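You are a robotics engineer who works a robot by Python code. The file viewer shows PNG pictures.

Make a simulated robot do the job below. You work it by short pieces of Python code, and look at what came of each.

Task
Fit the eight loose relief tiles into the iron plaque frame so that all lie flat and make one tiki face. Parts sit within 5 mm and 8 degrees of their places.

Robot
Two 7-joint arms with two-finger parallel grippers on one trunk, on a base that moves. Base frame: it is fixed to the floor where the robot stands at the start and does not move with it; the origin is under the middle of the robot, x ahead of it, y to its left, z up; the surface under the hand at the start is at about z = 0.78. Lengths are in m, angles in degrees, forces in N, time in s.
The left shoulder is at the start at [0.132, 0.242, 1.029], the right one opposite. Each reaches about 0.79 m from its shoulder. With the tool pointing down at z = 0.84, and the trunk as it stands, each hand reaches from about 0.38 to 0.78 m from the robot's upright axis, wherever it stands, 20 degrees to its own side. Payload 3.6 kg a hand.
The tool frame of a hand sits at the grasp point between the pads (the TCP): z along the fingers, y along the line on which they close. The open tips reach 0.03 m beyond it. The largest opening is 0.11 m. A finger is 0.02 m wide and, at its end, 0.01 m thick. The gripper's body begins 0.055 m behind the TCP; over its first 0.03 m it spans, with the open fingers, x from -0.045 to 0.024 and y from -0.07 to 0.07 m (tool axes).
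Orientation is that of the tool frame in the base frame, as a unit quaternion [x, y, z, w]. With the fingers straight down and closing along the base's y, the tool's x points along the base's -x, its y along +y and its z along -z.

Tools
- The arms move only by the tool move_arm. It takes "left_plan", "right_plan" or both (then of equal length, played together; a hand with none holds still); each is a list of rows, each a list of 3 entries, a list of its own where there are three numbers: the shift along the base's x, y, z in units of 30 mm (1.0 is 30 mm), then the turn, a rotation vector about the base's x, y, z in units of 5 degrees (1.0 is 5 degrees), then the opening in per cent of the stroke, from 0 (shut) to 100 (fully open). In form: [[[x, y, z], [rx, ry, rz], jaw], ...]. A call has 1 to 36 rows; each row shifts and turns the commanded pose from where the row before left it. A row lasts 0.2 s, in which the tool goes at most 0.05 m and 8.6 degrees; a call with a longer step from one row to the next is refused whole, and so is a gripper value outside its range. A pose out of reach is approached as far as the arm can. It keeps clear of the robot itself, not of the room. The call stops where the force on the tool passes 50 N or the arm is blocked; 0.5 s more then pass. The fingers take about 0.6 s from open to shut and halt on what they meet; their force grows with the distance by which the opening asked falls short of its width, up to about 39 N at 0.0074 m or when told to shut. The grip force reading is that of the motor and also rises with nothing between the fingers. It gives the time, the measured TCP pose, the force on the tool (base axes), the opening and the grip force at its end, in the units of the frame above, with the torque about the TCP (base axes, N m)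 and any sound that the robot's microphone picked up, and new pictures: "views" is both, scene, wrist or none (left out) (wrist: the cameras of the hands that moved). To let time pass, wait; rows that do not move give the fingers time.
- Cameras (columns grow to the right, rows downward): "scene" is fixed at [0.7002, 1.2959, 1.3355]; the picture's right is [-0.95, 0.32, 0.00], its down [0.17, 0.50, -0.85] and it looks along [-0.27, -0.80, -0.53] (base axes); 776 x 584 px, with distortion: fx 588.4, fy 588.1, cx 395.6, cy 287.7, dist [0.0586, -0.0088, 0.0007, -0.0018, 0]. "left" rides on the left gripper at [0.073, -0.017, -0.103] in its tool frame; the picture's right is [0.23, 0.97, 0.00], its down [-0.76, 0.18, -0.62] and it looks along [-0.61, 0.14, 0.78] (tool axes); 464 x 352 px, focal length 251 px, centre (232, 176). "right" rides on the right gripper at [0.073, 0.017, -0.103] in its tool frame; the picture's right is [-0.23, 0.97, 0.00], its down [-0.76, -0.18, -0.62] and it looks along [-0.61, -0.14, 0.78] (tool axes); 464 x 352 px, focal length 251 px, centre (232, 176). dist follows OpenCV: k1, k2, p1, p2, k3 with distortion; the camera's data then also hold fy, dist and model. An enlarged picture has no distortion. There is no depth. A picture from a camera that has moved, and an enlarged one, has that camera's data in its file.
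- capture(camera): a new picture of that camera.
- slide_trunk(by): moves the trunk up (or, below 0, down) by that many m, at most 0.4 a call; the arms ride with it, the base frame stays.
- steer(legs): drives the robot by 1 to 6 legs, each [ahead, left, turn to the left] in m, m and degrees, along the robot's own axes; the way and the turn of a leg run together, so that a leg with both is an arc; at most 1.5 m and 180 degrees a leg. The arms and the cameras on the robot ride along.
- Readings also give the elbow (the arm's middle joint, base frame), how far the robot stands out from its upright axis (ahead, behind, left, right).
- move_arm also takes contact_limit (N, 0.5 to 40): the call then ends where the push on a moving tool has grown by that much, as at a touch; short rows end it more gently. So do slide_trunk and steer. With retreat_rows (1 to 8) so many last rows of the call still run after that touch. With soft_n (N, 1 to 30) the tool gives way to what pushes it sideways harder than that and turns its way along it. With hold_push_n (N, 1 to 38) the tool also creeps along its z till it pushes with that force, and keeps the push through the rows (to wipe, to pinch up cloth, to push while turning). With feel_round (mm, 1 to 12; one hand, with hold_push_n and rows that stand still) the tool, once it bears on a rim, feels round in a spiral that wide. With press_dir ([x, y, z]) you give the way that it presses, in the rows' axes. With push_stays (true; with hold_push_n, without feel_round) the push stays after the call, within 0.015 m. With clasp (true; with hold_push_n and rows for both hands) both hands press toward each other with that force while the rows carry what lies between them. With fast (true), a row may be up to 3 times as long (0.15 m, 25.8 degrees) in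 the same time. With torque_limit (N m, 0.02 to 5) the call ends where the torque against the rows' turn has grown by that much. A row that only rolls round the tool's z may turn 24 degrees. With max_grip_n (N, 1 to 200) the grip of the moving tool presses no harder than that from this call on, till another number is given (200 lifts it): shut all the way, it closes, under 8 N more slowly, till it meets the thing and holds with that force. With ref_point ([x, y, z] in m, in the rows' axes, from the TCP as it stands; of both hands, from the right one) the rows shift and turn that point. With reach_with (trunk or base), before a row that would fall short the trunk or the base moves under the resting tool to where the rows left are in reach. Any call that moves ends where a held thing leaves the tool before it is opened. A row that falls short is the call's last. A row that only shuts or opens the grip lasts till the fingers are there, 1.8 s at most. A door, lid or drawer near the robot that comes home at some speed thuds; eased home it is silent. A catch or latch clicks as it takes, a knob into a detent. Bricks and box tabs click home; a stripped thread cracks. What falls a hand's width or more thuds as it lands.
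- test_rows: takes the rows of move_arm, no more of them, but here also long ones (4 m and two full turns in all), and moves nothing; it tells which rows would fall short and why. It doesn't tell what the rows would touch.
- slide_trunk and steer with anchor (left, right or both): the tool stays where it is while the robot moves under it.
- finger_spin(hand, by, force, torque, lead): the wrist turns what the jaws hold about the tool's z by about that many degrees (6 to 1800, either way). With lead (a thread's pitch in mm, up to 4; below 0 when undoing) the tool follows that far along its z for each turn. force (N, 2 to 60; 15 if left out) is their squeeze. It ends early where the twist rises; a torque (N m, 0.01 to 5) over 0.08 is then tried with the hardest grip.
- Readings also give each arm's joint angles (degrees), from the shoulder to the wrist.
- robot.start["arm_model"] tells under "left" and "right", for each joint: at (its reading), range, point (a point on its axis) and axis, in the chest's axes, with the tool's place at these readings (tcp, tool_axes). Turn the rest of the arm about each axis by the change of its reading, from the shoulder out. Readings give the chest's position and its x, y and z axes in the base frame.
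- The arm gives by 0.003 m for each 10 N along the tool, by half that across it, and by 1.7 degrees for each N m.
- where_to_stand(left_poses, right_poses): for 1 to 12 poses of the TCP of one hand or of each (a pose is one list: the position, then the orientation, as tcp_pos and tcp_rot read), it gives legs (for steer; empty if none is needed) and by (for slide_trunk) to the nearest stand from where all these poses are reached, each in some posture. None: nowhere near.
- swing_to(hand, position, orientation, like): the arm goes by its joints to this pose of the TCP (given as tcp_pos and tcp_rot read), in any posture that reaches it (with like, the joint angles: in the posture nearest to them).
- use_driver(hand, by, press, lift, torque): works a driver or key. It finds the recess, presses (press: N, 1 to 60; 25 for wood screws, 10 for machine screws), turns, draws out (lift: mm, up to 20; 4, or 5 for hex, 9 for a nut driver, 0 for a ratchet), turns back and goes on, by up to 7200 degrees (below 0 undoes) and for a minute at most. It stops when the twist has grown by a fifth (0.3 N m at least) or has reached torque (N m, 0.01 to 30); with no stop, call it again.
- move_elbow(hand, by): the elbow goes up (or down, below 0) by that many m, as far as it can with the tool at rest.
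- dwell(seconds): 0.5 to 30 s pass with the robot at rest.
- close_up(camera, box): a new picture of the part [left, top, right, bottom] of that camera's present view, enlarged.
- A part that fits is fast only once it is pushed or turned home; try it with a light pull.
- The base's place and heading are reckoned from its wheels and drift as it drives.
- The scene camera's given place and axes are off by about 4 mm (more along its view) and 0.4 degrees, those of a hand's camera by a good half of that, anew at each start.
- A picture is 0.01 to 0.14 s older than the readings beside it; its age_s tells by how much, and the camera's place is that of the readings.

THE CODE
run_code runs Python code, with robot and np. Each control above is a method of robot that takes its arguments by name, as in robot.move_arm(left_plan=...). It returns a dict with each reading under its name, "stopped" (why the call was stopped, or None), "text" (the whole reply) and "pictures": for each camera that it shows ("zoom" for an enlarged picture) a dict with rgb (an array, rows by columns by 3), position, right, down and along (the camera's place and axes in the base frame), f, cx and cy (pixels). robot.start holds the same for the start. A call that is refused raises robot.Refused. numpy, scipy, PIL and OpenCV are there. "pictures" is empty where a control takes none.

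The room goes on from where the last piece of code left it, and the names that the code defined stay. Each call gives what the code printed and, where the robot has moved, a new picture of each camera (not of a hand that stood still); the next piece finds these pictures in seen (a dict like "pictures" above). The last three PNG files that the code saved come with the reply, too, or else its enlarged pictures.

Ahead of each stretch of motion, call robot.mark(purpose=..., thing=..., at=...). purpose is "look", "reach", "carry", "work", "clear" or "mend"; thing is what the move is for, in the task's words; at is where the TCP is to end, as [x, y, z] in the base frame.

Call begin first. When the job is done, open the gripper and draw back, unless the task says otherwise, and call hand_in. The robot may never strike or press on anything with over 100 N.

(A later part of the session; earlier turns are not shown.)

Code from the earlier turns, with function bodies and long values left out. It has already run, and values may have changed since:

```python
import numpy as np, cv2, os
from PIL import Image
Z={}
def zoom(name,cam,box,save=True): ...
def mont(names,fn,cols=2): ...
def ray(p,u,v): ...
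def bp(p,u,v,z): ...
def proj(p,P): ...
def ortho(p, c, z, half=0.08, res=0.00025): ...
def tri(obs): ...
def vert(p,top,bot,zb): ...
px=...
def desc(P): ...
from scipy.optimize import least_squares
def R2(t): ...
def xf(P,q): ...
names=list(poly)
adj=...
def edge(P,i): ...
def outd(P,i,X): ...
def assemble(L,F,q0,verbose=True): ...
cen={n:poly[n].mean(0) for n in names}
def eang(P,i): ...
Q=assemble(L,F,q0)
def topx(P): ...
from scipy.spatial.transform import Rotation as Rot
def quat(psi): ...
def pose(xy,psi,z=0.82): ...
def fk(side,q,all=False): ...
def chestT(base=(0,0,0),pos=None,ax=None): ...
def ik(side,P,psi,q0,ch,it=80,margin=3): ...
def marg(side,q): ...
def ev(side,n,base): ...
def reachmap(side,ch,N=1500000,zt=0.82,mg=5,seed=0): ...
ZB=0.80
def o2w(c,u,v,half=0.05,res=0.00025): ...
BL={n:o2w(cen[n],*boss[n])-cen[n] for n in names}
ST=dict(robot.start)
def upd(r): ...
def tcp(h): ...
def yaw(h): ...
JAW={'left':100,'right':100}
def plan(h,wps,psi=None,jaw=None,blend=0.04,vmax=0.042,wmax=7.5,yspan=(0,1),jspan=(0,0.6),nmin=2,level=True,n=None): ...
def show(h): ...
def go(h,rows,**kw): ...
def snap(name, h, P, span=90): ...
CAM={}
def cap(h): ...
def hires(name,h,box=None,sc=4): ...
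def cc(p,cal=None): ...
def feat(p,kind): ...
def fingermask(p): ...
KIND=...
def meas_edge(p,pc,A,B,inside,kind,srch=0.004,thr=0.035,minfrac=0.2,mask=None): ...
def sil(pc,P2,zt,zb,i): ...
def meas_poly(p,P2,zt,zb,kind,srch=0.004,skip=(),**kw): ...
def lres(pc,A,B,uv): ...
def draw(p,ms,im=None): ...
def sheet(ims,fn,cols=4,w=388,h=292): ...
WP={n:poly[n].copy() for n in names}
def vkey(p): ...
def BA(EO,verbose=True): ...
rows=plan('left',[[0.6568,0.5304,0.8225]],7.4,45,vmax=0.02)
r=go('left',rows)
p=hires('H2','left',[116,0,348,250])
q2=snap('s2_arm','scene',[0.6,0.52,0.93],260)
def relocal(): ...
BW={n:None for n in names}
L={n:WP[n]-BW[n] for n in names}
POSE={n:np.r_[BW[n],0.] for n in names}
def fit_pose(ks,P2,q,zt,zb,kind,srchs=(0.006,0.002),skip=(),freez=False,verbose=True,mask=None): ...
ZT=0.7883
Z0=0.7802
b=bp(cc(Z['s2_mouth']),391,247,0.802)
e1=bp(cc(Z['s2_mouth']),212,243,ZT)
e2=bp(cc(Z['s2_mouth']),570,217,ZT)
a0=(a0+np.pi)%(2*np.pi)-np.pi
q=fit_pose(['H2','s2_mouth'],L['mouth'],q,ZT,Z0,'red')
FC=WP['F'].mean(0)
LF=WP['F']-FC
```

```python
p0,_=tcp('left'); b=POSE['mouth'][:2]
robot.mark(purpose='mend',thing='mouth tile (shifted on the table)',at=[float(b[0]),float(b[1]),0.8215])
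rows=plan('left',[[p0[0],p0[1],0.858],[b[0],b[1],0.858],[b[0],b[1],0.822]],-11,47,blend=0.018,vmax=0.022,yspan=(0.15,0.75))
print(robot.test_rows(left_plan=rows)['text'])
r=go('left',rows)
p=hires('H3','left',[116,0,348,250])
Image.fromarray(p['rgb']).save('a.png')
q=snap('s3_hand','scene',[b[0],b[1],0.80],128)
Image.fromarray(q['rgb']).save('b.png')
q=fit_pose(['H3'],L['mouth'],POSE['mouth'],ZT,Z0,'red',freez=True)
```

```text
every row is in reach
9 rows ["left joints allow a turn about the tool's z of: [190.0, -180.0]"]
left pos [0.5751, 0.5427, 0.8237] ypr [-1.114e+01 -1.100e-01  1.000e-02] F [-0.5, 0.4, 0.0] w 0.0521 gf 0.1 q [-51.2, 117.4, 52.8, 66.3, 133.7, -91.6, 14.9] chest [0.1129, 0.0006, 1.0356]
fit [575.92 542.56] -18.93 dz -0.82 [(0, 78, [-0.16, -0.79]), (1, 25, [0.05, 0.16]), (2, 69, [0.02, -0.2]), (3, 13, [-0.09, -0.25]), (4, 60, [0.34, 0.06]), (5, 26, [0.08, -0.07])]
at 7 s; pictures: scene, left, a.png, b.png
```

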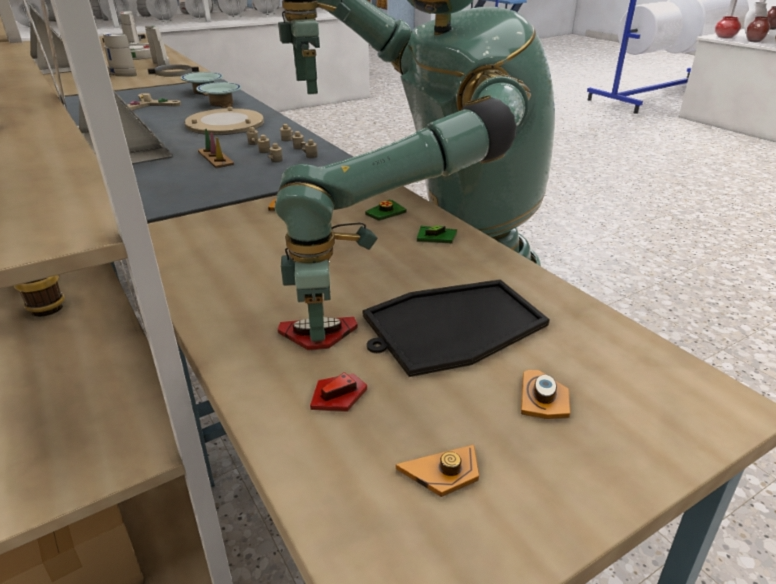

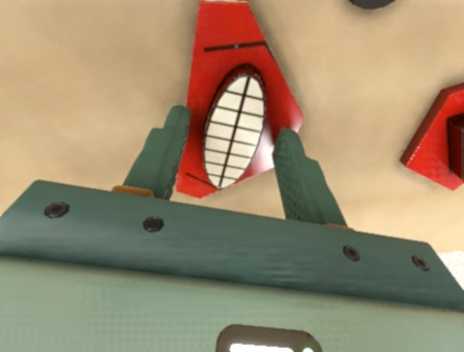

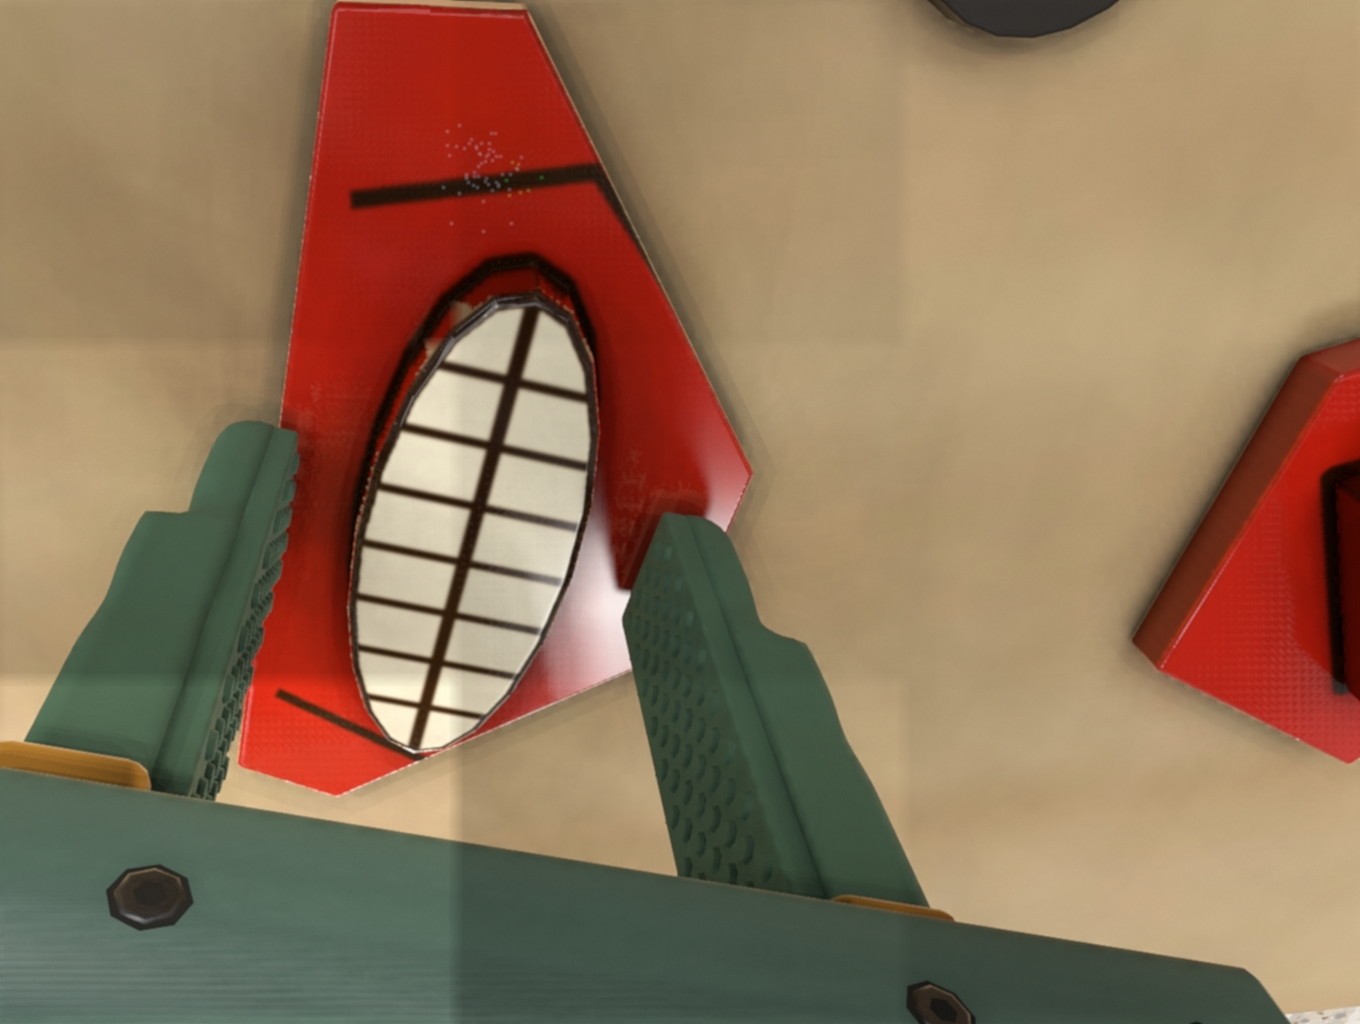

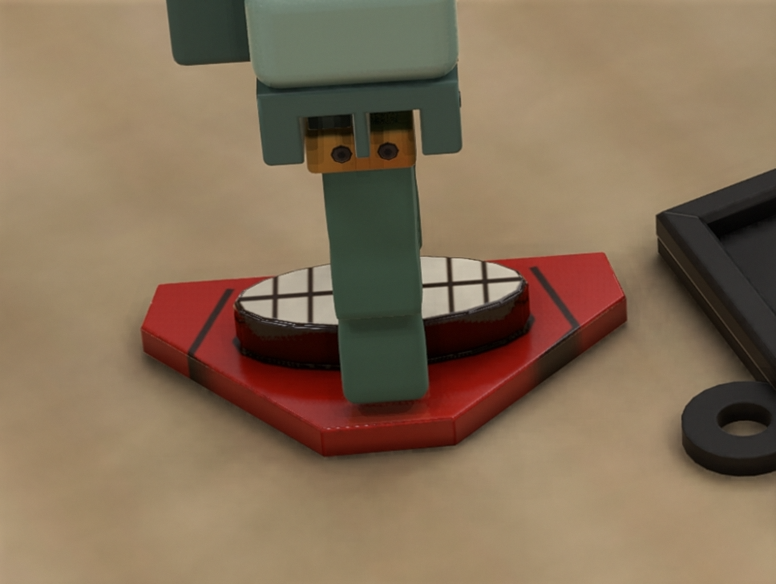

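```python
robot.mark(purpose='reach',thing='mouth tile',at=[0.5752,0.5425,0.8207])
r=go('left',[[[0,0,-0.1],[0,0,0],36],[[0,0,0],[0,0,0],0]],max_grip_n=25)
p=hires('H4','left',[116,0,340,250]); Image.fromarray(p['rgb']).save('a.png')
q=fit_pose(['H4'],L['mouth'],POSE['mouth'],ZT,Z0,'red',freez=True)
fi2=np.array([bp(cc(Z['s_frame']),u/2,v/2,z) for (u,v),z in zip([(139,471),(443,352),(1052,268),(1352,515),(846,775),(441,850)],[0.7912,0.7912,0.7912,0.7912,0.7918,0.7918])])[:,:2]
print([(-outd(WP['F'],i,np.array(edge(fi2,i)))*1000).round(1) for i in range(6)])
def inset(P,d):
    n=len(P); d=np.broadcast_to(d,n); out=[]
    for i in range(n):
        A=[];B=[]
        for j in[(i-1)%n,i]:
            a,b_=edge(P,j); t=(b_-a)/np.linalg.norm(b_-a); nn=np.array([-t[1],t[0]]); A.append(nn);B.append(nn@a-d[j])
        out.append(np.linalg.solve(A,B))
    return np.array(out)
RW=0.008
QF=assemble(L,inset(LF,RW),{n:np.r_[Q[n][:2]-FC,Q[n][2]] for n in names})
```

```text
2 rows ["left joints allow a turn about the tool's z of: [190.0, -180.0]"]
left pos [0.5745, 0.5428, 0.82] ypr [-1.114e+01 -1.100e-01  1.000e-02] F [0.5, 0.1, 0.5] w 0.0314 gf 23.3 q [-51.6, 117.6, 52.7, 66.0, 133.7, -91.1, 14.6] chest [0.113, 0.0007, 1.0356]
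fit [576.41 544.17] -18.54 dz -2.57 [(0, 87, [-1.52, -1.9]), (1, 15, [0.07, 0.04]), (2, 69, [-0.1, 0.01]), (3, 22, [-0.01, -0.07]), (4, 54, [0.12, -0.02])]
[array([8.8, 8. ]), array([7.7, 9.3]), array([8.4, 8.2]), array([11.3,  9.4]), array([ 9.9, 10.3]), array([10.1,  9.4])]
gap tile/wall [1.70723701 4.06531126] rms 0.1602655885665619
('mouth', 0, 'F', 2) [4. 4.]
('mouth', 1, 'F', 3) [4.3 4.1]
('mouth', 5, 'F', 1) [4.3 4.3]
('mouth', 2, 'cheekA', 3) [1.9 1.7]
('mouth', 3, 'nose', 1) [1.7 1.5]
('mouth', 4, 'cheekB', 1) [1.5 1.9]
('nose', 2, 'cheekA', 2) [1.8 1.8]
('nose', 3, 'eyeA', 2) [1.9 1.5]
('nose', 4, 'eyeB', 0) [1.7 1.7]
('nose', 0, 'cheekB', 2) [1.7 1.9]
('cheekA', 0, 'F', 3) [4.3 4.2]
('cheekA', 1, 'eyeA', 3) [1.8 1.8]
('cheekB', 0, 'F', 1) [4.  4.2]
('cheekB', 3, 'eyeB', 5) [1.5 1.8]
('eyeA', 4, 'F', 3) [3.9 4. ]
('eyeA', 5, 'F', 4) [3.8 3.8]
('eyeA', 6, 'gB', 0) [2.  1.7]
('eyeA', 0, 'gA', 1) [1.8 1.5]
('eyeA', 1, 'eyeB', 1) [1.5 1.4]
('eyeB', 2, 'gA', 0) [1.5 1.8]
('eyeB', 3, 'F', 0) [4.  3.8]
('eyeB', 4, 'F', 1) [4.  3.9]
('gA', 2, 'gB', 3) [1.7 1.9]
('gA', 3, 'F', 5) [3.8 4.1]
('gA', 4, 'F', 0) [4.2 4.1]
('gB', 1, 'F', 4) [4.2 4.1]
('gB', 2, 'F', 5) [4.2 4.2]
at 8 s; pictures: scene, left, a.png
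```

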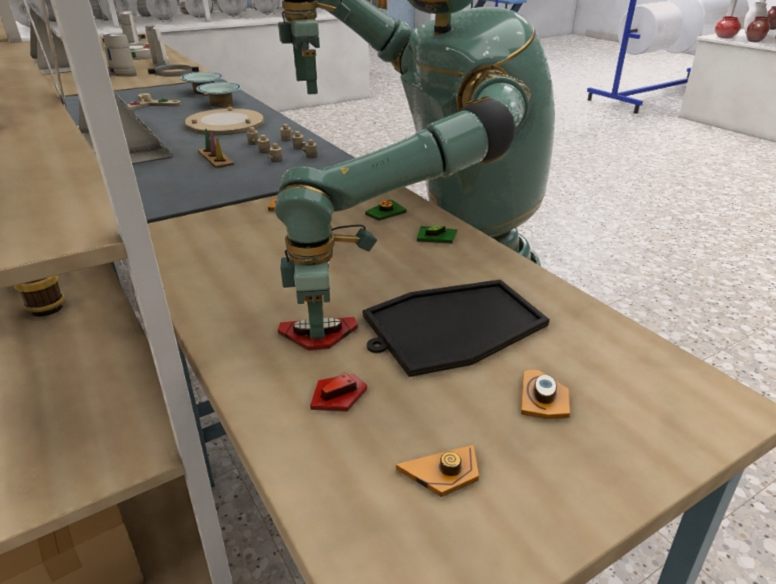

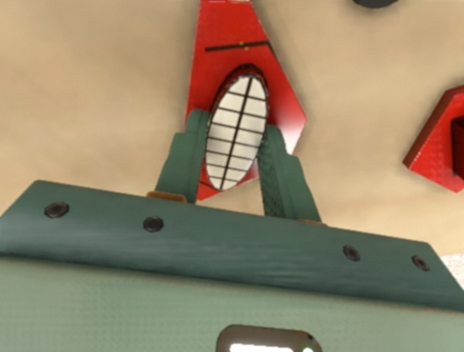

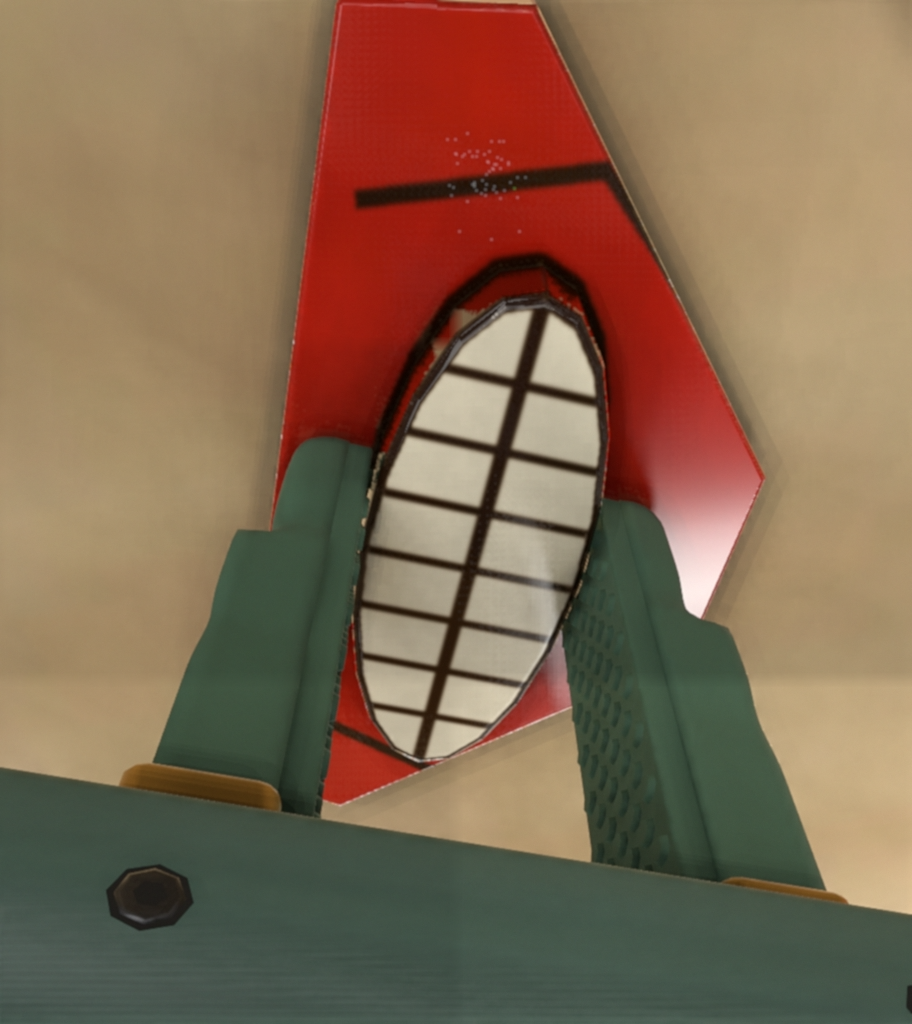

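```python
def graz(pc,P2,i,z):
    a,b_=edge(P2,i); m=np.r_[(a+b_)/2,z]; return np.degrees(np.arcsin(outd(P2,i,pc['position'][:2])/np.linalg.norm(pc['position']-m)))
def meas_poly(p,P2,zt,zb,kind,srch=0.004,skip=(),**kw):
    pc=cc(p); out=[]
    for i in range(len(P2)):
        if i in skip: continue
        A,B,side=sil(pc,P2,zt,zb,i); g=graz(pc,P2,i,zt)
        if side and kind!='dark' and g<7: side=False; A[2]=B[2]=zt     # a grazing side mirrors the table
        elif side and kind!='dark' and g<14: continue
        m=meas_edge(p,pc,A,B,np.r_[P2.mean(0),A[2]],kind,srch,**kw)
        if m is not None: out.append((i,side,m[0],m[1]))
    return out
for k in['H3','H4']:
    for fz in[False,True]:
        q=fit_pose([k],L['mouth'],POSE['mouth'],ZT,Z0,'red',freez=fz)
print([round(graz(cc(Z['H4']),xf(L['mouth'],q),i,ZT),1) for i in range(6)])
def wire(p,P2,z,col,im):
    uv=proj(cc(p),np.c_[P2,np.full(len(P2),z)]); cv2.polylines(im,[(uv*16).round().astype(np.int32)],True,col,1,cv2.LINE_AA,4); return im
q=fit_pose(['H4'],L['mouth'],POSE['mouth'],ZT,Z0,'red')
Image.fromarray(wire(Z['H4'],xf(L['mouth'],q),ZT,(0,255,0),draw(Z['H4'],[m for k,m in fit_pose.M]))).save('a.png')
```

```text
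fit [575.26 542.4 ] -18.69 dz -0.00 [(0, 78, [0.02, -0.06]), (1, 25, [0.07, 0.23]), (2, 70, [0.08, 0.07]), (3, 13, [-0.09, -0.23]), (4, 61, [0.32, 0.16]), (5, 26, [0.25, 0.14])]
fit [575.35 542.4 ] -18.7 dz -0.33 [(0, 76, [-0.08, -0.12]), (1, 24, [-0.02, 0.14]), (2, 70, [0.02, 0.02]), (3, 13, [-0.2, -0.34]), (4, 61, [0.18, 0.03]), (5, 26, [0.09, -0.02])]
fit [575.09 543.19] -18.6 dz -0.00 [(0, 88, [-0.05, -0.13]), (1, 15, [0.78, 0.73]), (2, 69, [-0.07, -0.03]), (3, 24, [-0.12, -0.16]), (4, 53, [0.39, 0.2])]
fit [575.72 543.66] -18.55 dz -1.31 [(0, 87, [-0.77, -0.98]), (1, 15, [0.11, 0.07]), (2, 70, [-0.09, -0.01]), (3, 24, [-0.1, -0.15]), (4, 54, [0.21, 0.05])]
[np.float64(-4.1), np.float64(4.1), np.float64(-0.6), np.float64(-20.5), np.float64(-36.0), np.float64(-43.7)]
fit [575.09 543.19] -18.6 dz -0.00 [(0, 88, [-0.05, -0.13]), (1, 15, [0.78, 0.73]), (2, 69, [-0.07, -0.03]), (3, 24, [-0.12, -0.16]), (4, 53, [0.39, 0.2])]
at 8 s; pictures: a.png
```

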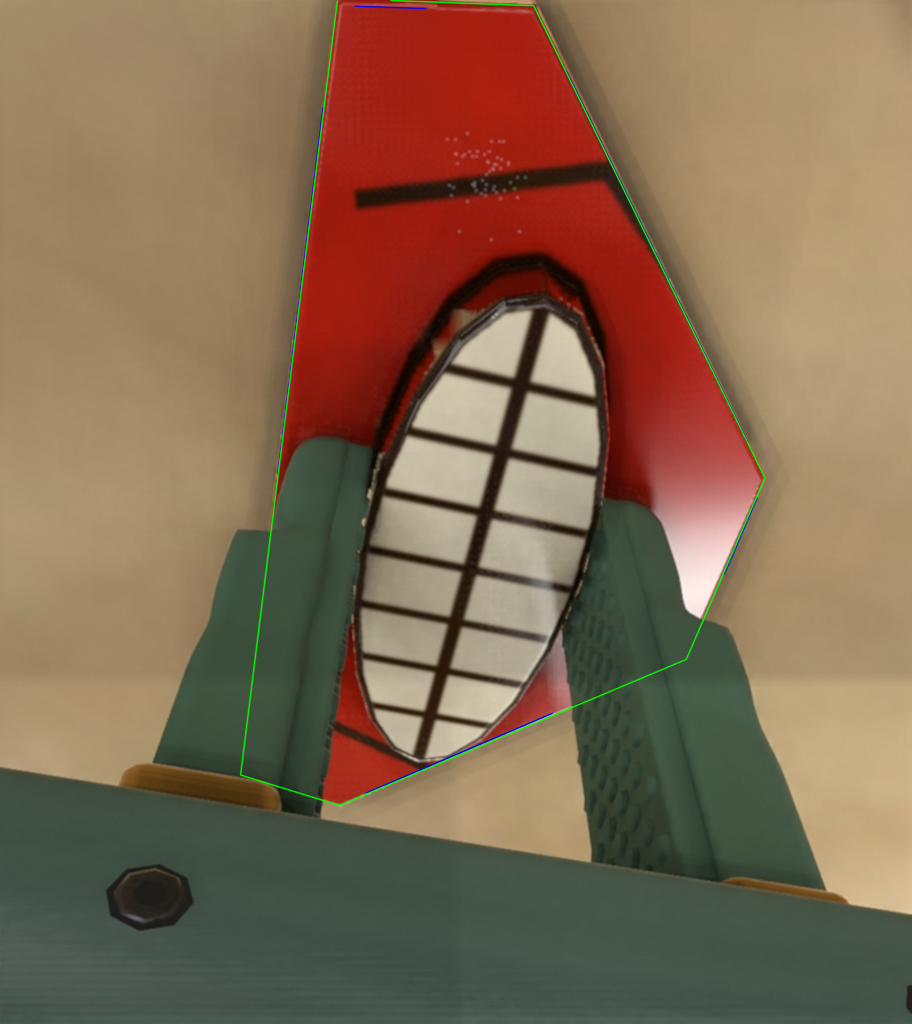

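```python
def spread(L,F,q0,gt,gw):
    isF=np.array([a[2]=='F' for a in adj])
    def gaps(x):
        W={n:xf(L[n],x[3*i:3*i+3]) for i,n in enumerate(names)}
        return np.array([-outd(F,j,np.array(edge(W[a],i))) if b=='F' else outd(W[b],j,np.array(edge(W[a],i))) for a,i,b,j in adj])
    x0=np.concatenate([q0[n] for n in names])
    s=least_squares(lambda x:np.r_[((gaps(x)-np.where(isF,gw,gt)[:,None])*1000).ravel(),(x-x0)[2::3]*300],x0)
    g=gaps(s.x)*1000; print('tile gaps',g[~isF].min().round(1),g[~isF].max().round(1),'wall',g[isF].min().round(1),g[isF].max().round(1))
    return {n:s.x[3*i:3*i+3] for i,n in enumerate(names)}
QS=spread(L,inset(LF,RW),QF,0.0024,0.003)
print({n:((QS[n]-QF[n])[:2]*1000).round(1) for n in names})
FQ=np.r_[FC,0.]
def wrap(a): return (a+180)%360-180
def comp(a,b): return np.r_[xf(b[:2],a),a[2]+b[2]]
def inv(a): return np.r_[-R2(-a[2])@a[:2],-a[2]]
def hq(h):
    p,R_=tcp(h); return np.r_[(p+R_.apply([0,0,0.032]))[:2],np.radians(yaw(h)[0])]
HELD={}
def grabbed(h,n,q): HELD[h]=dict(n=n,rel=comp(inv(hq(h)),q),dz=tcp(h)[0][2]-ZT); print('rel',(HELD[h]['rel'][:2]*1000).round(1),np.degrees(HELD[h]['rel'][2]).round(1),'dz',HELD[h]['dz'])
def handfor(h,qt):
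    t=comp(qt,inv(HELD[h]['rel'])); return t[:2],np.degrees(t[2])
grabbed('left','mouth',q)
xy,ps_=handfor('left',comp(FQ,QS['mouth'])); ps_=wrap(ps_); print(xy,ps_)
p0,_=tcp('left')
rows=plan('left',[[p0[0],p0[1],0.875],[xy[0],xy[1],0.875],[xy[0],xy[1],0.841]],ps_,None,blend=0.025,vmax=0.036,yspan=(0.08,0.9))
t=robot.test_rows(left_plan=rows+[[[0,0,-0.6],[0,0,0],0]])['text']; print(t)
if t.startswith('every'):
    robot.mark(purpose='carry',thing='mouth tile',at=[float(xy[0]),float(xy[1]),0.824])
    r=go('left',rows)
    p=hires('H5','left',[0,0,464,250]); Image.fromarray(p['rgb']).save('a.png')
```

```text
tile gaps 2.2 2.9 wall 2.9 4.1
{'mouth': array([-1.1, -0.1]), 'nose': array([-0.3, -0. ]), 'cheekA': array([-0.6,  0.7]), 'eyeA': array([0.2, 0.6]), 'eyeB': array([ 0.1, -0.7]), 'cheekB': array([-0.6, -0.8]), 'gA': array([ 0.9, -0.3]), 'gB': array([1. , 0.7])}
rel [0.4 0.5] -7.5 dz 0.03169999999999995
[0.26394266 0.57451264] -82.86933079888883
every row is in reach
14 rows ["left joints allow a turn about the tool's z of: [150.0, -220.0]"]
left pos [0.2654, 0.5729, 0.8393] ypr [-82.78   0.17  -0.15] F [0.1, -0.1, -2.2] w 0.0314 gf 22.7 q [-39.8, 53.9, 76.3, 118.7, 134.7, -141.8, -34.6] chest [0.1129, 0.0008, 1.0356]
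at 11 s; pictures: scene, left, a.png
```

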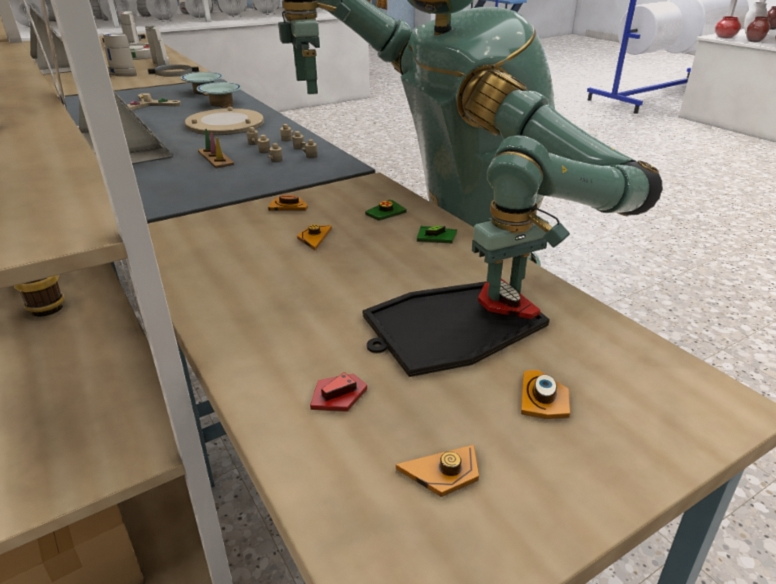

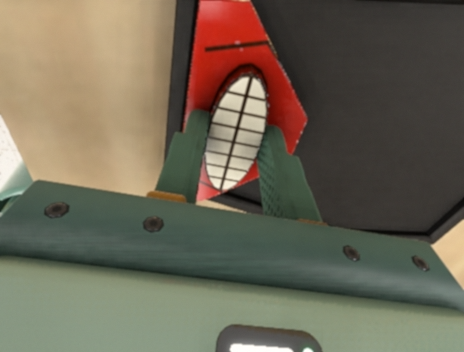

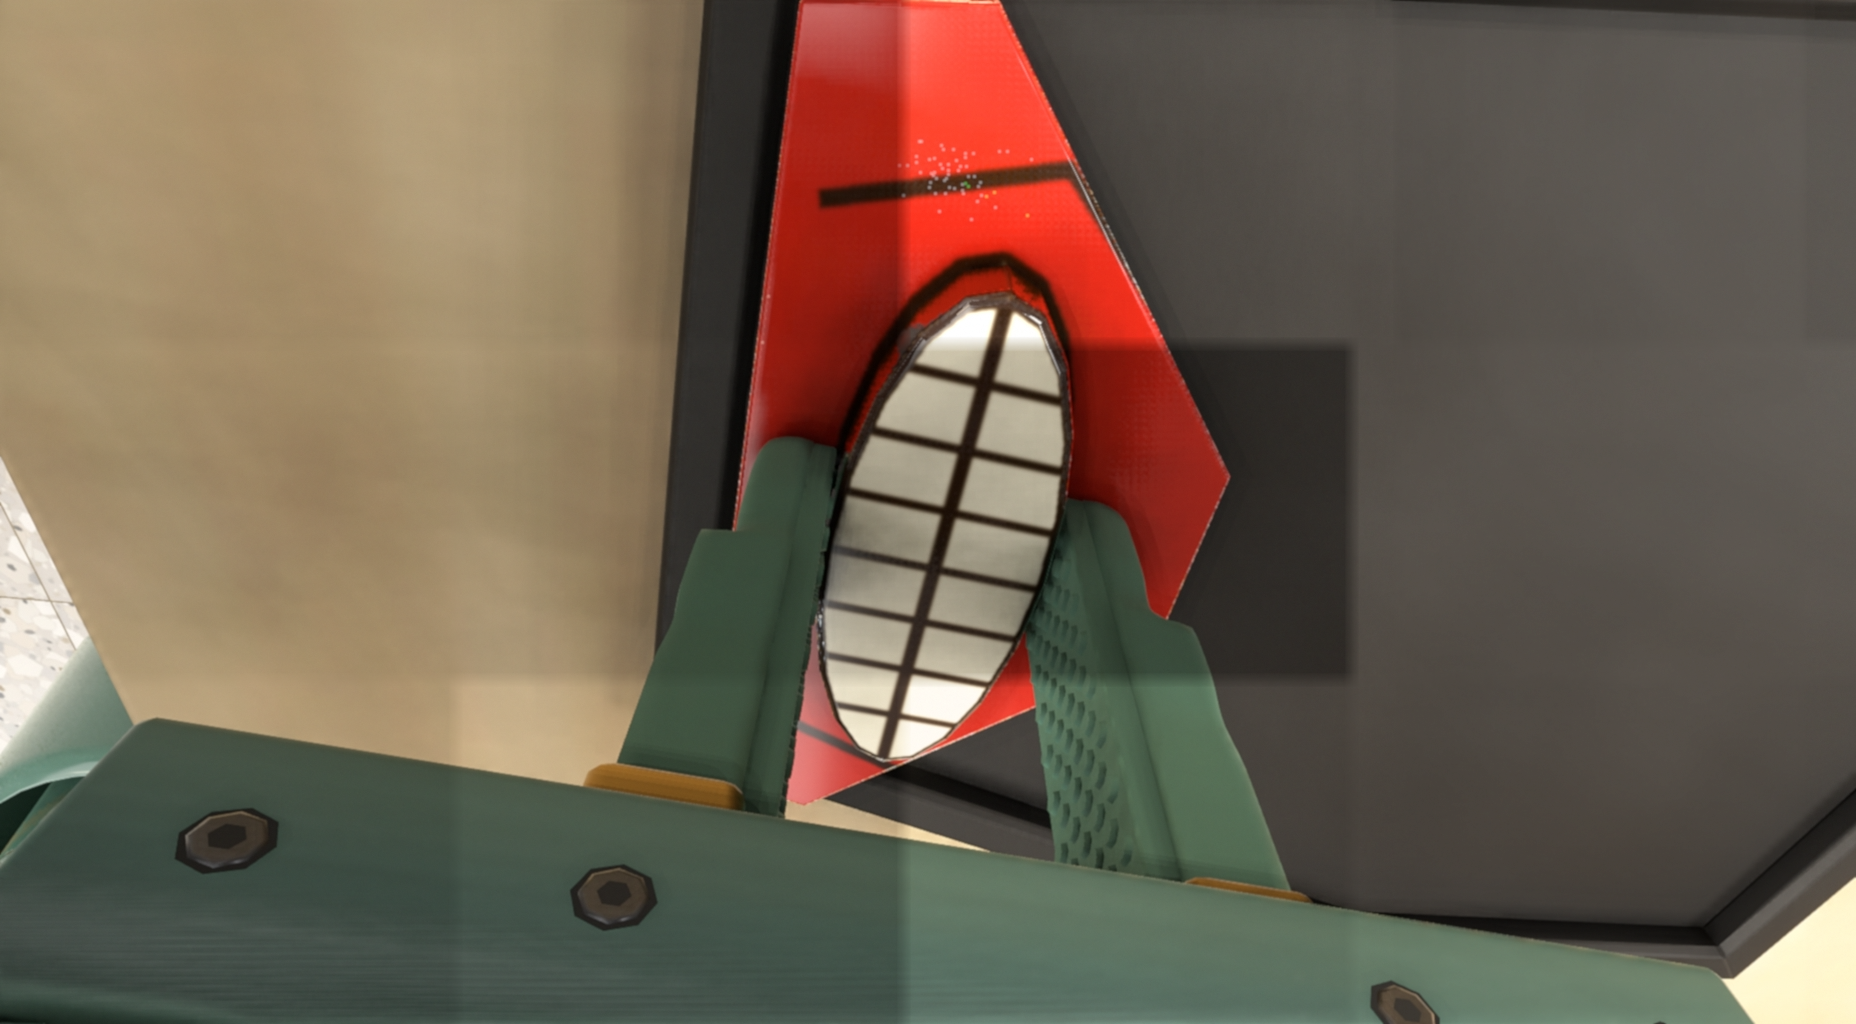

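```python
def hires(name,h,box=None,sc=4):
    W_,H_=(776,584) if h=='scene' else (464,352)
    if box is None: box=[0,0,464,250]
    ref=robot.capture(camera=h)['pictures'][h]
    w,hh=W_//sc,H_//sc
    xs=np.unique(np.clip(np.arange(box[0],box[2],w-4),0,W_-w)); ys=np.unique(np.clip(np.arange(box[1],box[3],hh-4),0,H_-hh))
    xs=[x for i,x in enumerate(xs) if i==0 or xs[i-1]+w<box[2]-16]; ys=[y for i,y in enumerate(ys) if i==0 or ys[i-1]+hh<box[3]]
    ps_=[];gs=[]
    for y in ys:
        for x in xs:
            p=robot.close_up(camera=h,box=[int(x),int(y),int(x+w),int(y+hh)])['pictures']['zoom']; ps_.append(p)
            a=ref['rgb'][y:y+hh,x:x+w].astype(float); b_=cv2.resize(p['rgb'],(w,hh),interpolation=cv2.INTER_AREA).astype(float); k=(b_<235)&(a>12)
            gs.append(np.median(a[k]/np.maximum(b_[k],1)) if k.sum()>50 else 1)
    f=ps_[0]['f']
    l=min(-p['cx']*f/p['f'] for p in ps_); t=min(-p['cy']*f/p['f'] for p in ps_)
    rr=max((W_-p['cx'])*f/p['f'] for p in ps_); bb=max((H_-p['cy'])*f/p['f'] for p in ps_)
    Wn,Hn=int(rr-l),int(bb-t); acc=np.zeros((Hn,Wn,3),np.float32); ws=np.zeros((Hn,Wn),np.float32)
    wy=np.minimum(np.arange(H_)+0.1,H_-np.arange(H_)-0.9).clip(0,14); wx=np.minimum(np.arange(W_)+0.1,W_-np.arange(W_)-0.9).clip(0,14); wt=np.outer(wy,wx).astype(np.float32)
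    for p,g in zip(ps_,gs):
        s=f/p['f']; M=np.array([[s,0,-l-p['cx']*s],[0,s,-t-p['cy']*s]])
        w_=cv2.warpAffine(wt,M,(Wn,Hn)); acc+=g*cv2.warpAffine(p['rgb'],M,(Wn,Hn),borderMode=cv2.BORDER_REPLICATE).astype(np.float32)*w_[...,None]; ws+=w_
    o={k:ps_[0][k] for k in['position','right','down','along']}; o.update(f=f,cx=-l,cy=-t,rgb=(acc/np.maximum(ws,1e-6)[...,None]).round().clip(0,255).astype(np.uint8),hand=h)
    if h!='scene': o['tcp']=tcp(h)
    Z[name]=o; return o
print(ST['left_elbow'])
p=hires('H5','left')
zt=tcp('left')[0][2]-HELD['left']['dz']
q=fit_pose(['H5'],L['mouth'],comp(hq('left'),HELD['left']['rel']),zt,zt-0.008,'red',skip=(1,)); print('pred',comp(hq('left'),HELD['left']['rel']))
fq=fit_pose(['H5'],LF,FQ,0.792,Z0,'dark',(0.003,0.0015)); print(FQ)
im=draw(p,[m for k,m in fit_pose.M],np.clip(p['rgb']*1.5,0,255).astype(np.uint8))
wire(p,xf(inset(LF,RW),fq),0.792,(0,255,0),im); wire(p,xf(inset(LF,RW),fq),0.7842,(255,255,0),im)
Image.fromarray(im).save('a.png')
zoom('S5','scene',[350,245,570,410],False); snap('S5m','scene',[0.265,0.572,0.80],128)
fit_pose(['S5m'],L['mouth'],q,zt,zt-0.008,'red'); fit_pose(['S5'],LF,FQ,0.792,Z0,'dark',(0.002,))
Image.fromarray(np.clip(Z['S5m']['rgb']*1.8,0,255).astype(np.uint8)).save('b.png')
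```

```text
[-0.0018, 0.5098, 0.9375]
fit [267.18 574.68] -90.42 dz 0.00 [(0, 63, [-0.14, -0.03]), (2, 55, [-0.11, -0.04]), (3, 34, [-0.04, 0.11]), (4, 50, [-0.04, -0.31])]
pred [ 0.26584606  0.57261254 -1.57500689]
fit [366.38 588.23] -0.02 dz -0.00 [(1, 51, [-0.0, 0.0]), (2, 153, [0.0, -0.0])]
[0.36527841 0.58709719 0.        ]
fit [266.55 574.58] -90.59 dz 0.00 [(0, 108, [-0.12, -0.49]), (1, 24, [-0.42, 0.05]), (2, 68, [0.09, -0.41]), (3, 47, [-0.4, 0.05]), (4, 46, [-0.16, -0.01])]
fit [365.57 587.24] 0.17 dz 0.00 [(0, 138, [-0.4, -0.28]), (1, 174, [-0.38, -0.05]), (2, 39, [0.88, -0.21]), (3, 200, [-0.2, -0.06]), (4, 139, [-0.13, -0.12]), (5, 165, [-0.0, -0.04])]
at 11 s; pictures: a.png, b.png
```

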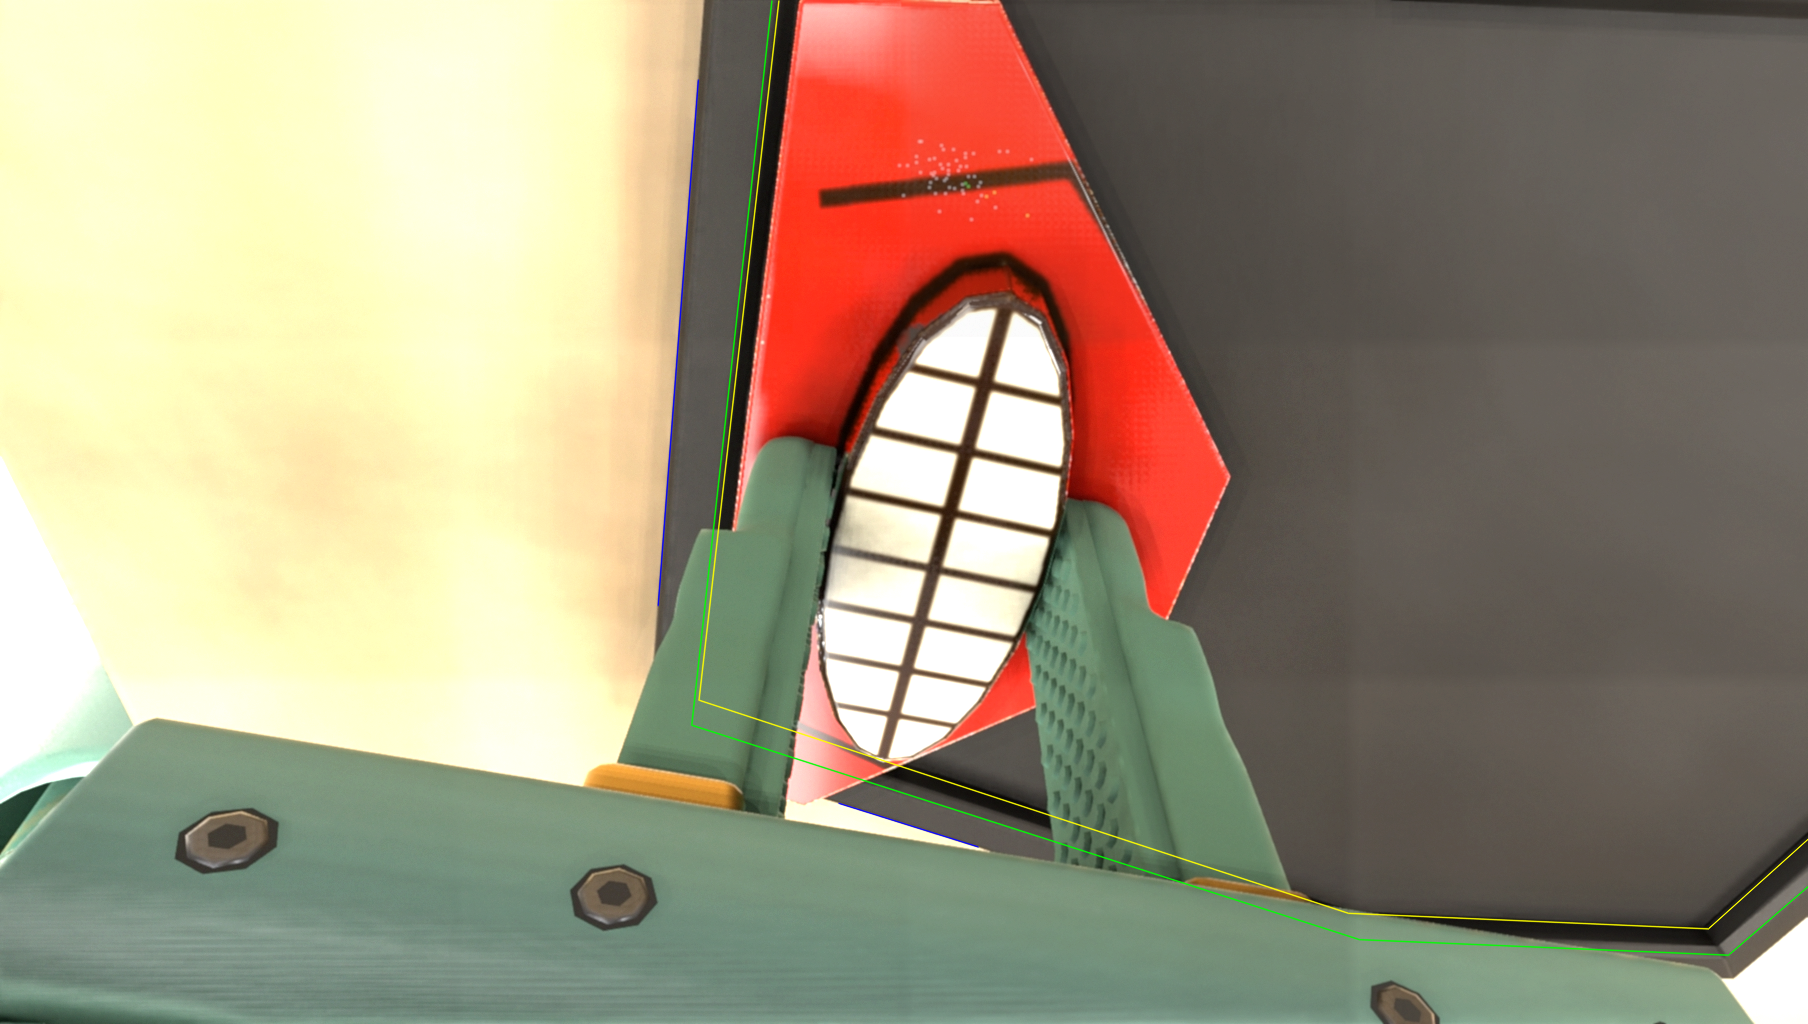

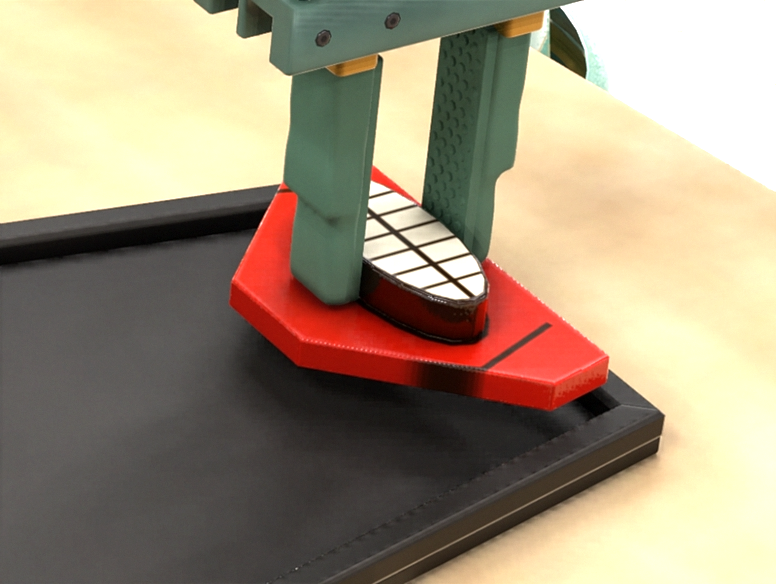

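```python
rr=robot.capture(camera='left'); print(rr.keys(),rr['text'])
def mount(p,T):
    Rc=np.array([p['right'],p['down'],p['along']]).T; Rt=T[1].as_matrix(); return Rt.T@(p['position']-T[0]),Rt.T@Rc
for k in['l_frame','H1','H2','H3','H4','H5']:
    m=mount(Z[k],Z[k]['tcp']); print(k,(m[0]*1000).round(2),Rot.from_matrix(m[1]).as_rotvec(degrees=True).round(2))
for pp in[r['pictures']['left'],seen.get('left'),rr['pictures']['left']]:
    if pp is not None: print(pp['position'],pp['along'])
m=mount(Z['r_eyeB'],Z['r_eyeB']['tcp']); print((m[0]*1000).round(2),Rot.from_matrix(m[1]).as_rotvec(degrees=True).round(2))
print(robot.test_rows(left_plan=[[[0,0,0],[0,0,0],0]]).keys())
```

```text
dict_keys(['stopped', 'text', 'taken', 'pictures']) taken
l_frame [  73.84  -17.86 -104.16] [-32.63 -25.76  73.8 ]
H1 [  72.09  -17.55 -103.04] [-32.48 -25.88  73.81]
H2 [  71.65  -17.6  -103.4 ] [-32.43 -25.88  73.76]
H3 [  72.88  -17.53 -102.05] [-32.54 -25.73  73.76]
H4 [  72.12  -17.27 -102.75] [-32.5  -25.87  73.72]
H5 [  72.95  -15.16 -102.24] [-32.51 -25.88  73.84]
Traceback (most recent call last):
  File "code25", line 7, in <module>
    for pp in[r['pictures']['left'],seen.get('left'),rr['pictures']['left']]:
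              ~~~~~~~~~~~~~^^^^^^^^
KeyError: 'left'
at 11 s; pictures: none, as the robot has not moved
```

```python
def camR(p):
    R=np.array([p['right'],p['down'],p['along']]).T; U,_,Vt=np.linalg.svd(R); return U@Vt
ms=[mount(Z[k],Z[k]['tcp']) for k in['l_frame','H1','H2','H3','H4','H5']]
Rm=Rot.from_matrix([m[1] for m in ms]).mean().as_matrix(); print(Rm.round(4),np.mean([m[0] for m in ms],0))
S_=np.diag([1,-1,1]); Rmr=S_@Rm@np.diag([-1,1,1]); print(Rmr.round(4),mount(Z['r_eyeB'],Z['r_eyeB']['tcp']))
MT={'left':(np.array([0.0727,-0.0171,-0.1029]),Rm),'right':(np.array([0.0727,0.0171,-0.1029]),Rmr)}
def tcp_from(p,h):
    Rt=camR(p)@MT[h][1].T; return p['position']-Rt@MT[h][0],Rot.from_matrix(Rt)
prev=None
aims={'H1':[0.6579,0.5286,0.865],'H2':[0.6568,0.5304,0.8225],'H3':[0.57489,0.54224,0.822],'H4':[0.5751,0.5427,0.8207],'H5':[0.26394,0.57451,0.841]}
for k in['l_frame','H1','H2','H3','H4','H5']:
    T=tcp_from(Z[k],'left'); e=(T[1]*Rot.from_quat([0,1,0,0]).inv()).as_euler('ZYX',degrees=True)
    if prev: print(k,(T[0]*1000).round(1),e.round(2),'true step - commanded',((T[0]-prev[0]-(np.array(aims[k])-prev[1]))*1000).round(2))
    prev=(T[0],Z[k]['tcp'][0])
```

```text
[[ 2.268e-01 -7.614e-01 -6.073e-01]
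 [ 9.740e-01  1.774e-01  1.412e-01]
 [ 2.000e-04 -6.235e-01  7.818e-01]] [ 0.0725886  -0.01716097 -0.10294165]
[[-2.268e-01 -7.614e-01 -6.073e-01]
 [ 9.740e-01 -1.774e-01 -1.412e-01]
 [-2.000e-04 -6.235e-01  7.818e-01]] (array([ 0.0727,  0.0163, -0.1027]), array([[-0.2282, -0.7625, -0.6055],
       [ 0.9736, -0.1788, -0.1418],
       [ 0.    , -0.6219,  0.7831]]))
H1 [657.8 527.1 868.9] [ 6.95 -0.01  0.08] true step - commanded [ 1.03 -0.98  2.63]
H2 [658.1 530.2 820.9] [7.34 0.11 0.03] true step - commanded [ 0.61  0.27 -1.78]
H3 [574.8 542.5 822.8] [-11.08  -0.06   0.07] true step - commanded [-1.25  0.81  0.33]
H4 [575.1 542.5 819.9] [-11.09  -0.14  -0.04] true step - commanded [ 0.31 -0.04  0.07]
H5 [267.2 573.3 838.7] [-82.85   0.15  -0.16] true step - commanded [ 2.7  -0.86 -2.21]
at 11 s; pictures: none, as the robot has not moved
```

```python
def refresh(h):
    p=robot.capture(camera=h)['pictures'][h]; T=tcp_from(p,h); ST[h+'_tcp_pos']=T[0].round(5).tolist(); ST[h+'_tcp_rot']=T[1].as_quat().tolist(); p['hand']=h; CAM[h]=p
def go(h,rows,**kw):
    r=upd(robot.move_arm(**{h+'_plan':rows},**kw)); JAW[h]=rows[-1][2]; refresh(h)
    if r['stopped']: print('STOPPED',r['stopped'])
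    ex=[l for l in r['text'].split('\n') if not any(l.startswith(k) for k in robot.start)]
    print(len(rows),'rows',ex,'elbow',ST[h+'_elbow']); show(h); return r
for k,p in Z.items():
    if 'tcp' in p: p['tcp']=tcp_from(p,p['hand'])
refresh('left'); refresh('right')
ZF=0.7842
HELD['left']['dz']=Z['H4']['tcp'][0][2]-ZT
zt=tcp('left')[0][2]-HELD['left']['dz']
q=fit_pose(['H5'],L['mouth'],q,zt,zt-0.008,'red',skip=(1,)); qs_=fit_pose(['S5m'],L['mouth'],q,zt,zt-0.008,'red')
relH=comp(inv(fq),q); relS=comp(inv(np.r_[0.36545,0.58723,np.radians(0.08)]),qs_)
def pq(q): return (q[:2]*1000).round(2),round(wrap(np.degrees(q[2])),2)
print(pq(relH),pq(relS),pq(QS['mouth']))
def lower(h,rel,fq,extra=0.0007,tgt=None):
    n=HELD[h]['n']; qn=comp(fq,rel); qt=comp(fq,QS[n] if tgt is None else tgt); H=hq(h); Hn=comp(qt,comp(inv(qn),H))
    d=Hn[:2]-H[:2]; dp=wrap(np.degrees(Hn[2]-H[2])); dz=(ZF+0.008+HELD[h]['dz']-extra)-tcp(h)[0][2]
    R0=tcp(h)[1]; tilt=HELD[h].get('tilt',np.zeros(3))
    print('trim',(d*1000).round(2),round(dp,2),'dz',round(dz*1000,1))
    fl=[0.5,0.4,0.1,0,0,0]; fz=[0.08,0.14,0.2,0.25,0.22,0.11]
    return [[[d[0]*a/0.03,d[1]*a/0.03,dz*b_/0.03],[0,0,dp*a/5],0] for a,b_ in zip(fl,fz)]
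rows=lower('left',(relH*2+relS)/3,fq)
r=go('left',rows+[[[0,0,0],[0,0,0],0]]*2,contact_limit=8)
p=hires('H6','left',[116,0,348,250]); Image.fromarray(np.clip(p['rgb']*1.4,0,255).astype(np.uint8)).save('a.png')
snap('S6m','scene',[0.265,0.572,0.80],128); Image.fromarray(np.clip(Z['S6m']['rgb']*1.6,0,255).astype(np.uint8)).save('b.png')
q=fit_pose(['H6'],L['mouth'],comp(fq,QS['mouth']),ZF+0.008,ZF,'red',skip=(1,)); fq6=fit_pose(['H6'],LF,fq,0.792,Z0,'dark',(0.002,0.0015)); print(pq(comp(inv(fq6),q)))
```

```text
fit [267.42 574.5 ] -90.17 dz 0.00 [(0, 60, [-0.42, -0.08]), (2, 57, [-0.35, -0.01]), (3, 36, [-0.1, 0.13]), (4, 50, [-0.09, -0.25])]
fit [266.04 573.84] -90.44 dz 0.00 [(0, 108, [-0.17, -0.35]), (1, 24, [-0.51, -0.01]), (2, 67, [0.17, -0.56]), (3, 47, [-0.53, -0.04]), (4, 45, [-0.27, 0.0])]
(array([-98.95, -13.77]), np.float64(-90.14)) (array([-99.43, -13.25]), np.float64(-90.52)) (array([-100.79,  -12.96]), np.float64(-90.33))
trim [-1.68  0.64] -0.06 dz -15.6
STOPPED stopped in row 7 (left hand): the force on the tool changed by as much as was asked; the commanded pose now lies on the row's line, as far along as the tool got
8 rows ["left joints allow a turn about the tool's z of: [150.0, -220.0]"] elbow [-0.0022, 0.5081, 0.9265]
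left pos [0.26431, 0.57323, 0.8293] ypr [-82.85   0.44  -0.17] F [0.2, -1.6, 1.9] w 0.0314 gf 22.9 q [-37.8, 52.5, 73.7, 118.8, 131.7, -141.0, -36.2] chest [0.1128, 0.0005, 1.0356]
fit [266.19 572.57] 272.81 dz 0.00 [(0, 57, [-1.59, -0.04]), (2, 39, [-2.19, 0.09]), (3, 37, [-1.76, -0.15]), (4, 36, [-0.06, 0.82])]
fit [364.37 587.99] 0.02 dz 0.00 [(2, 147, [-0.0, -0.0])]
(array([-98.19, -15.39]), np.float64(-87.2))
at 13 s; pictures: scene, left, a.png, b.png
```

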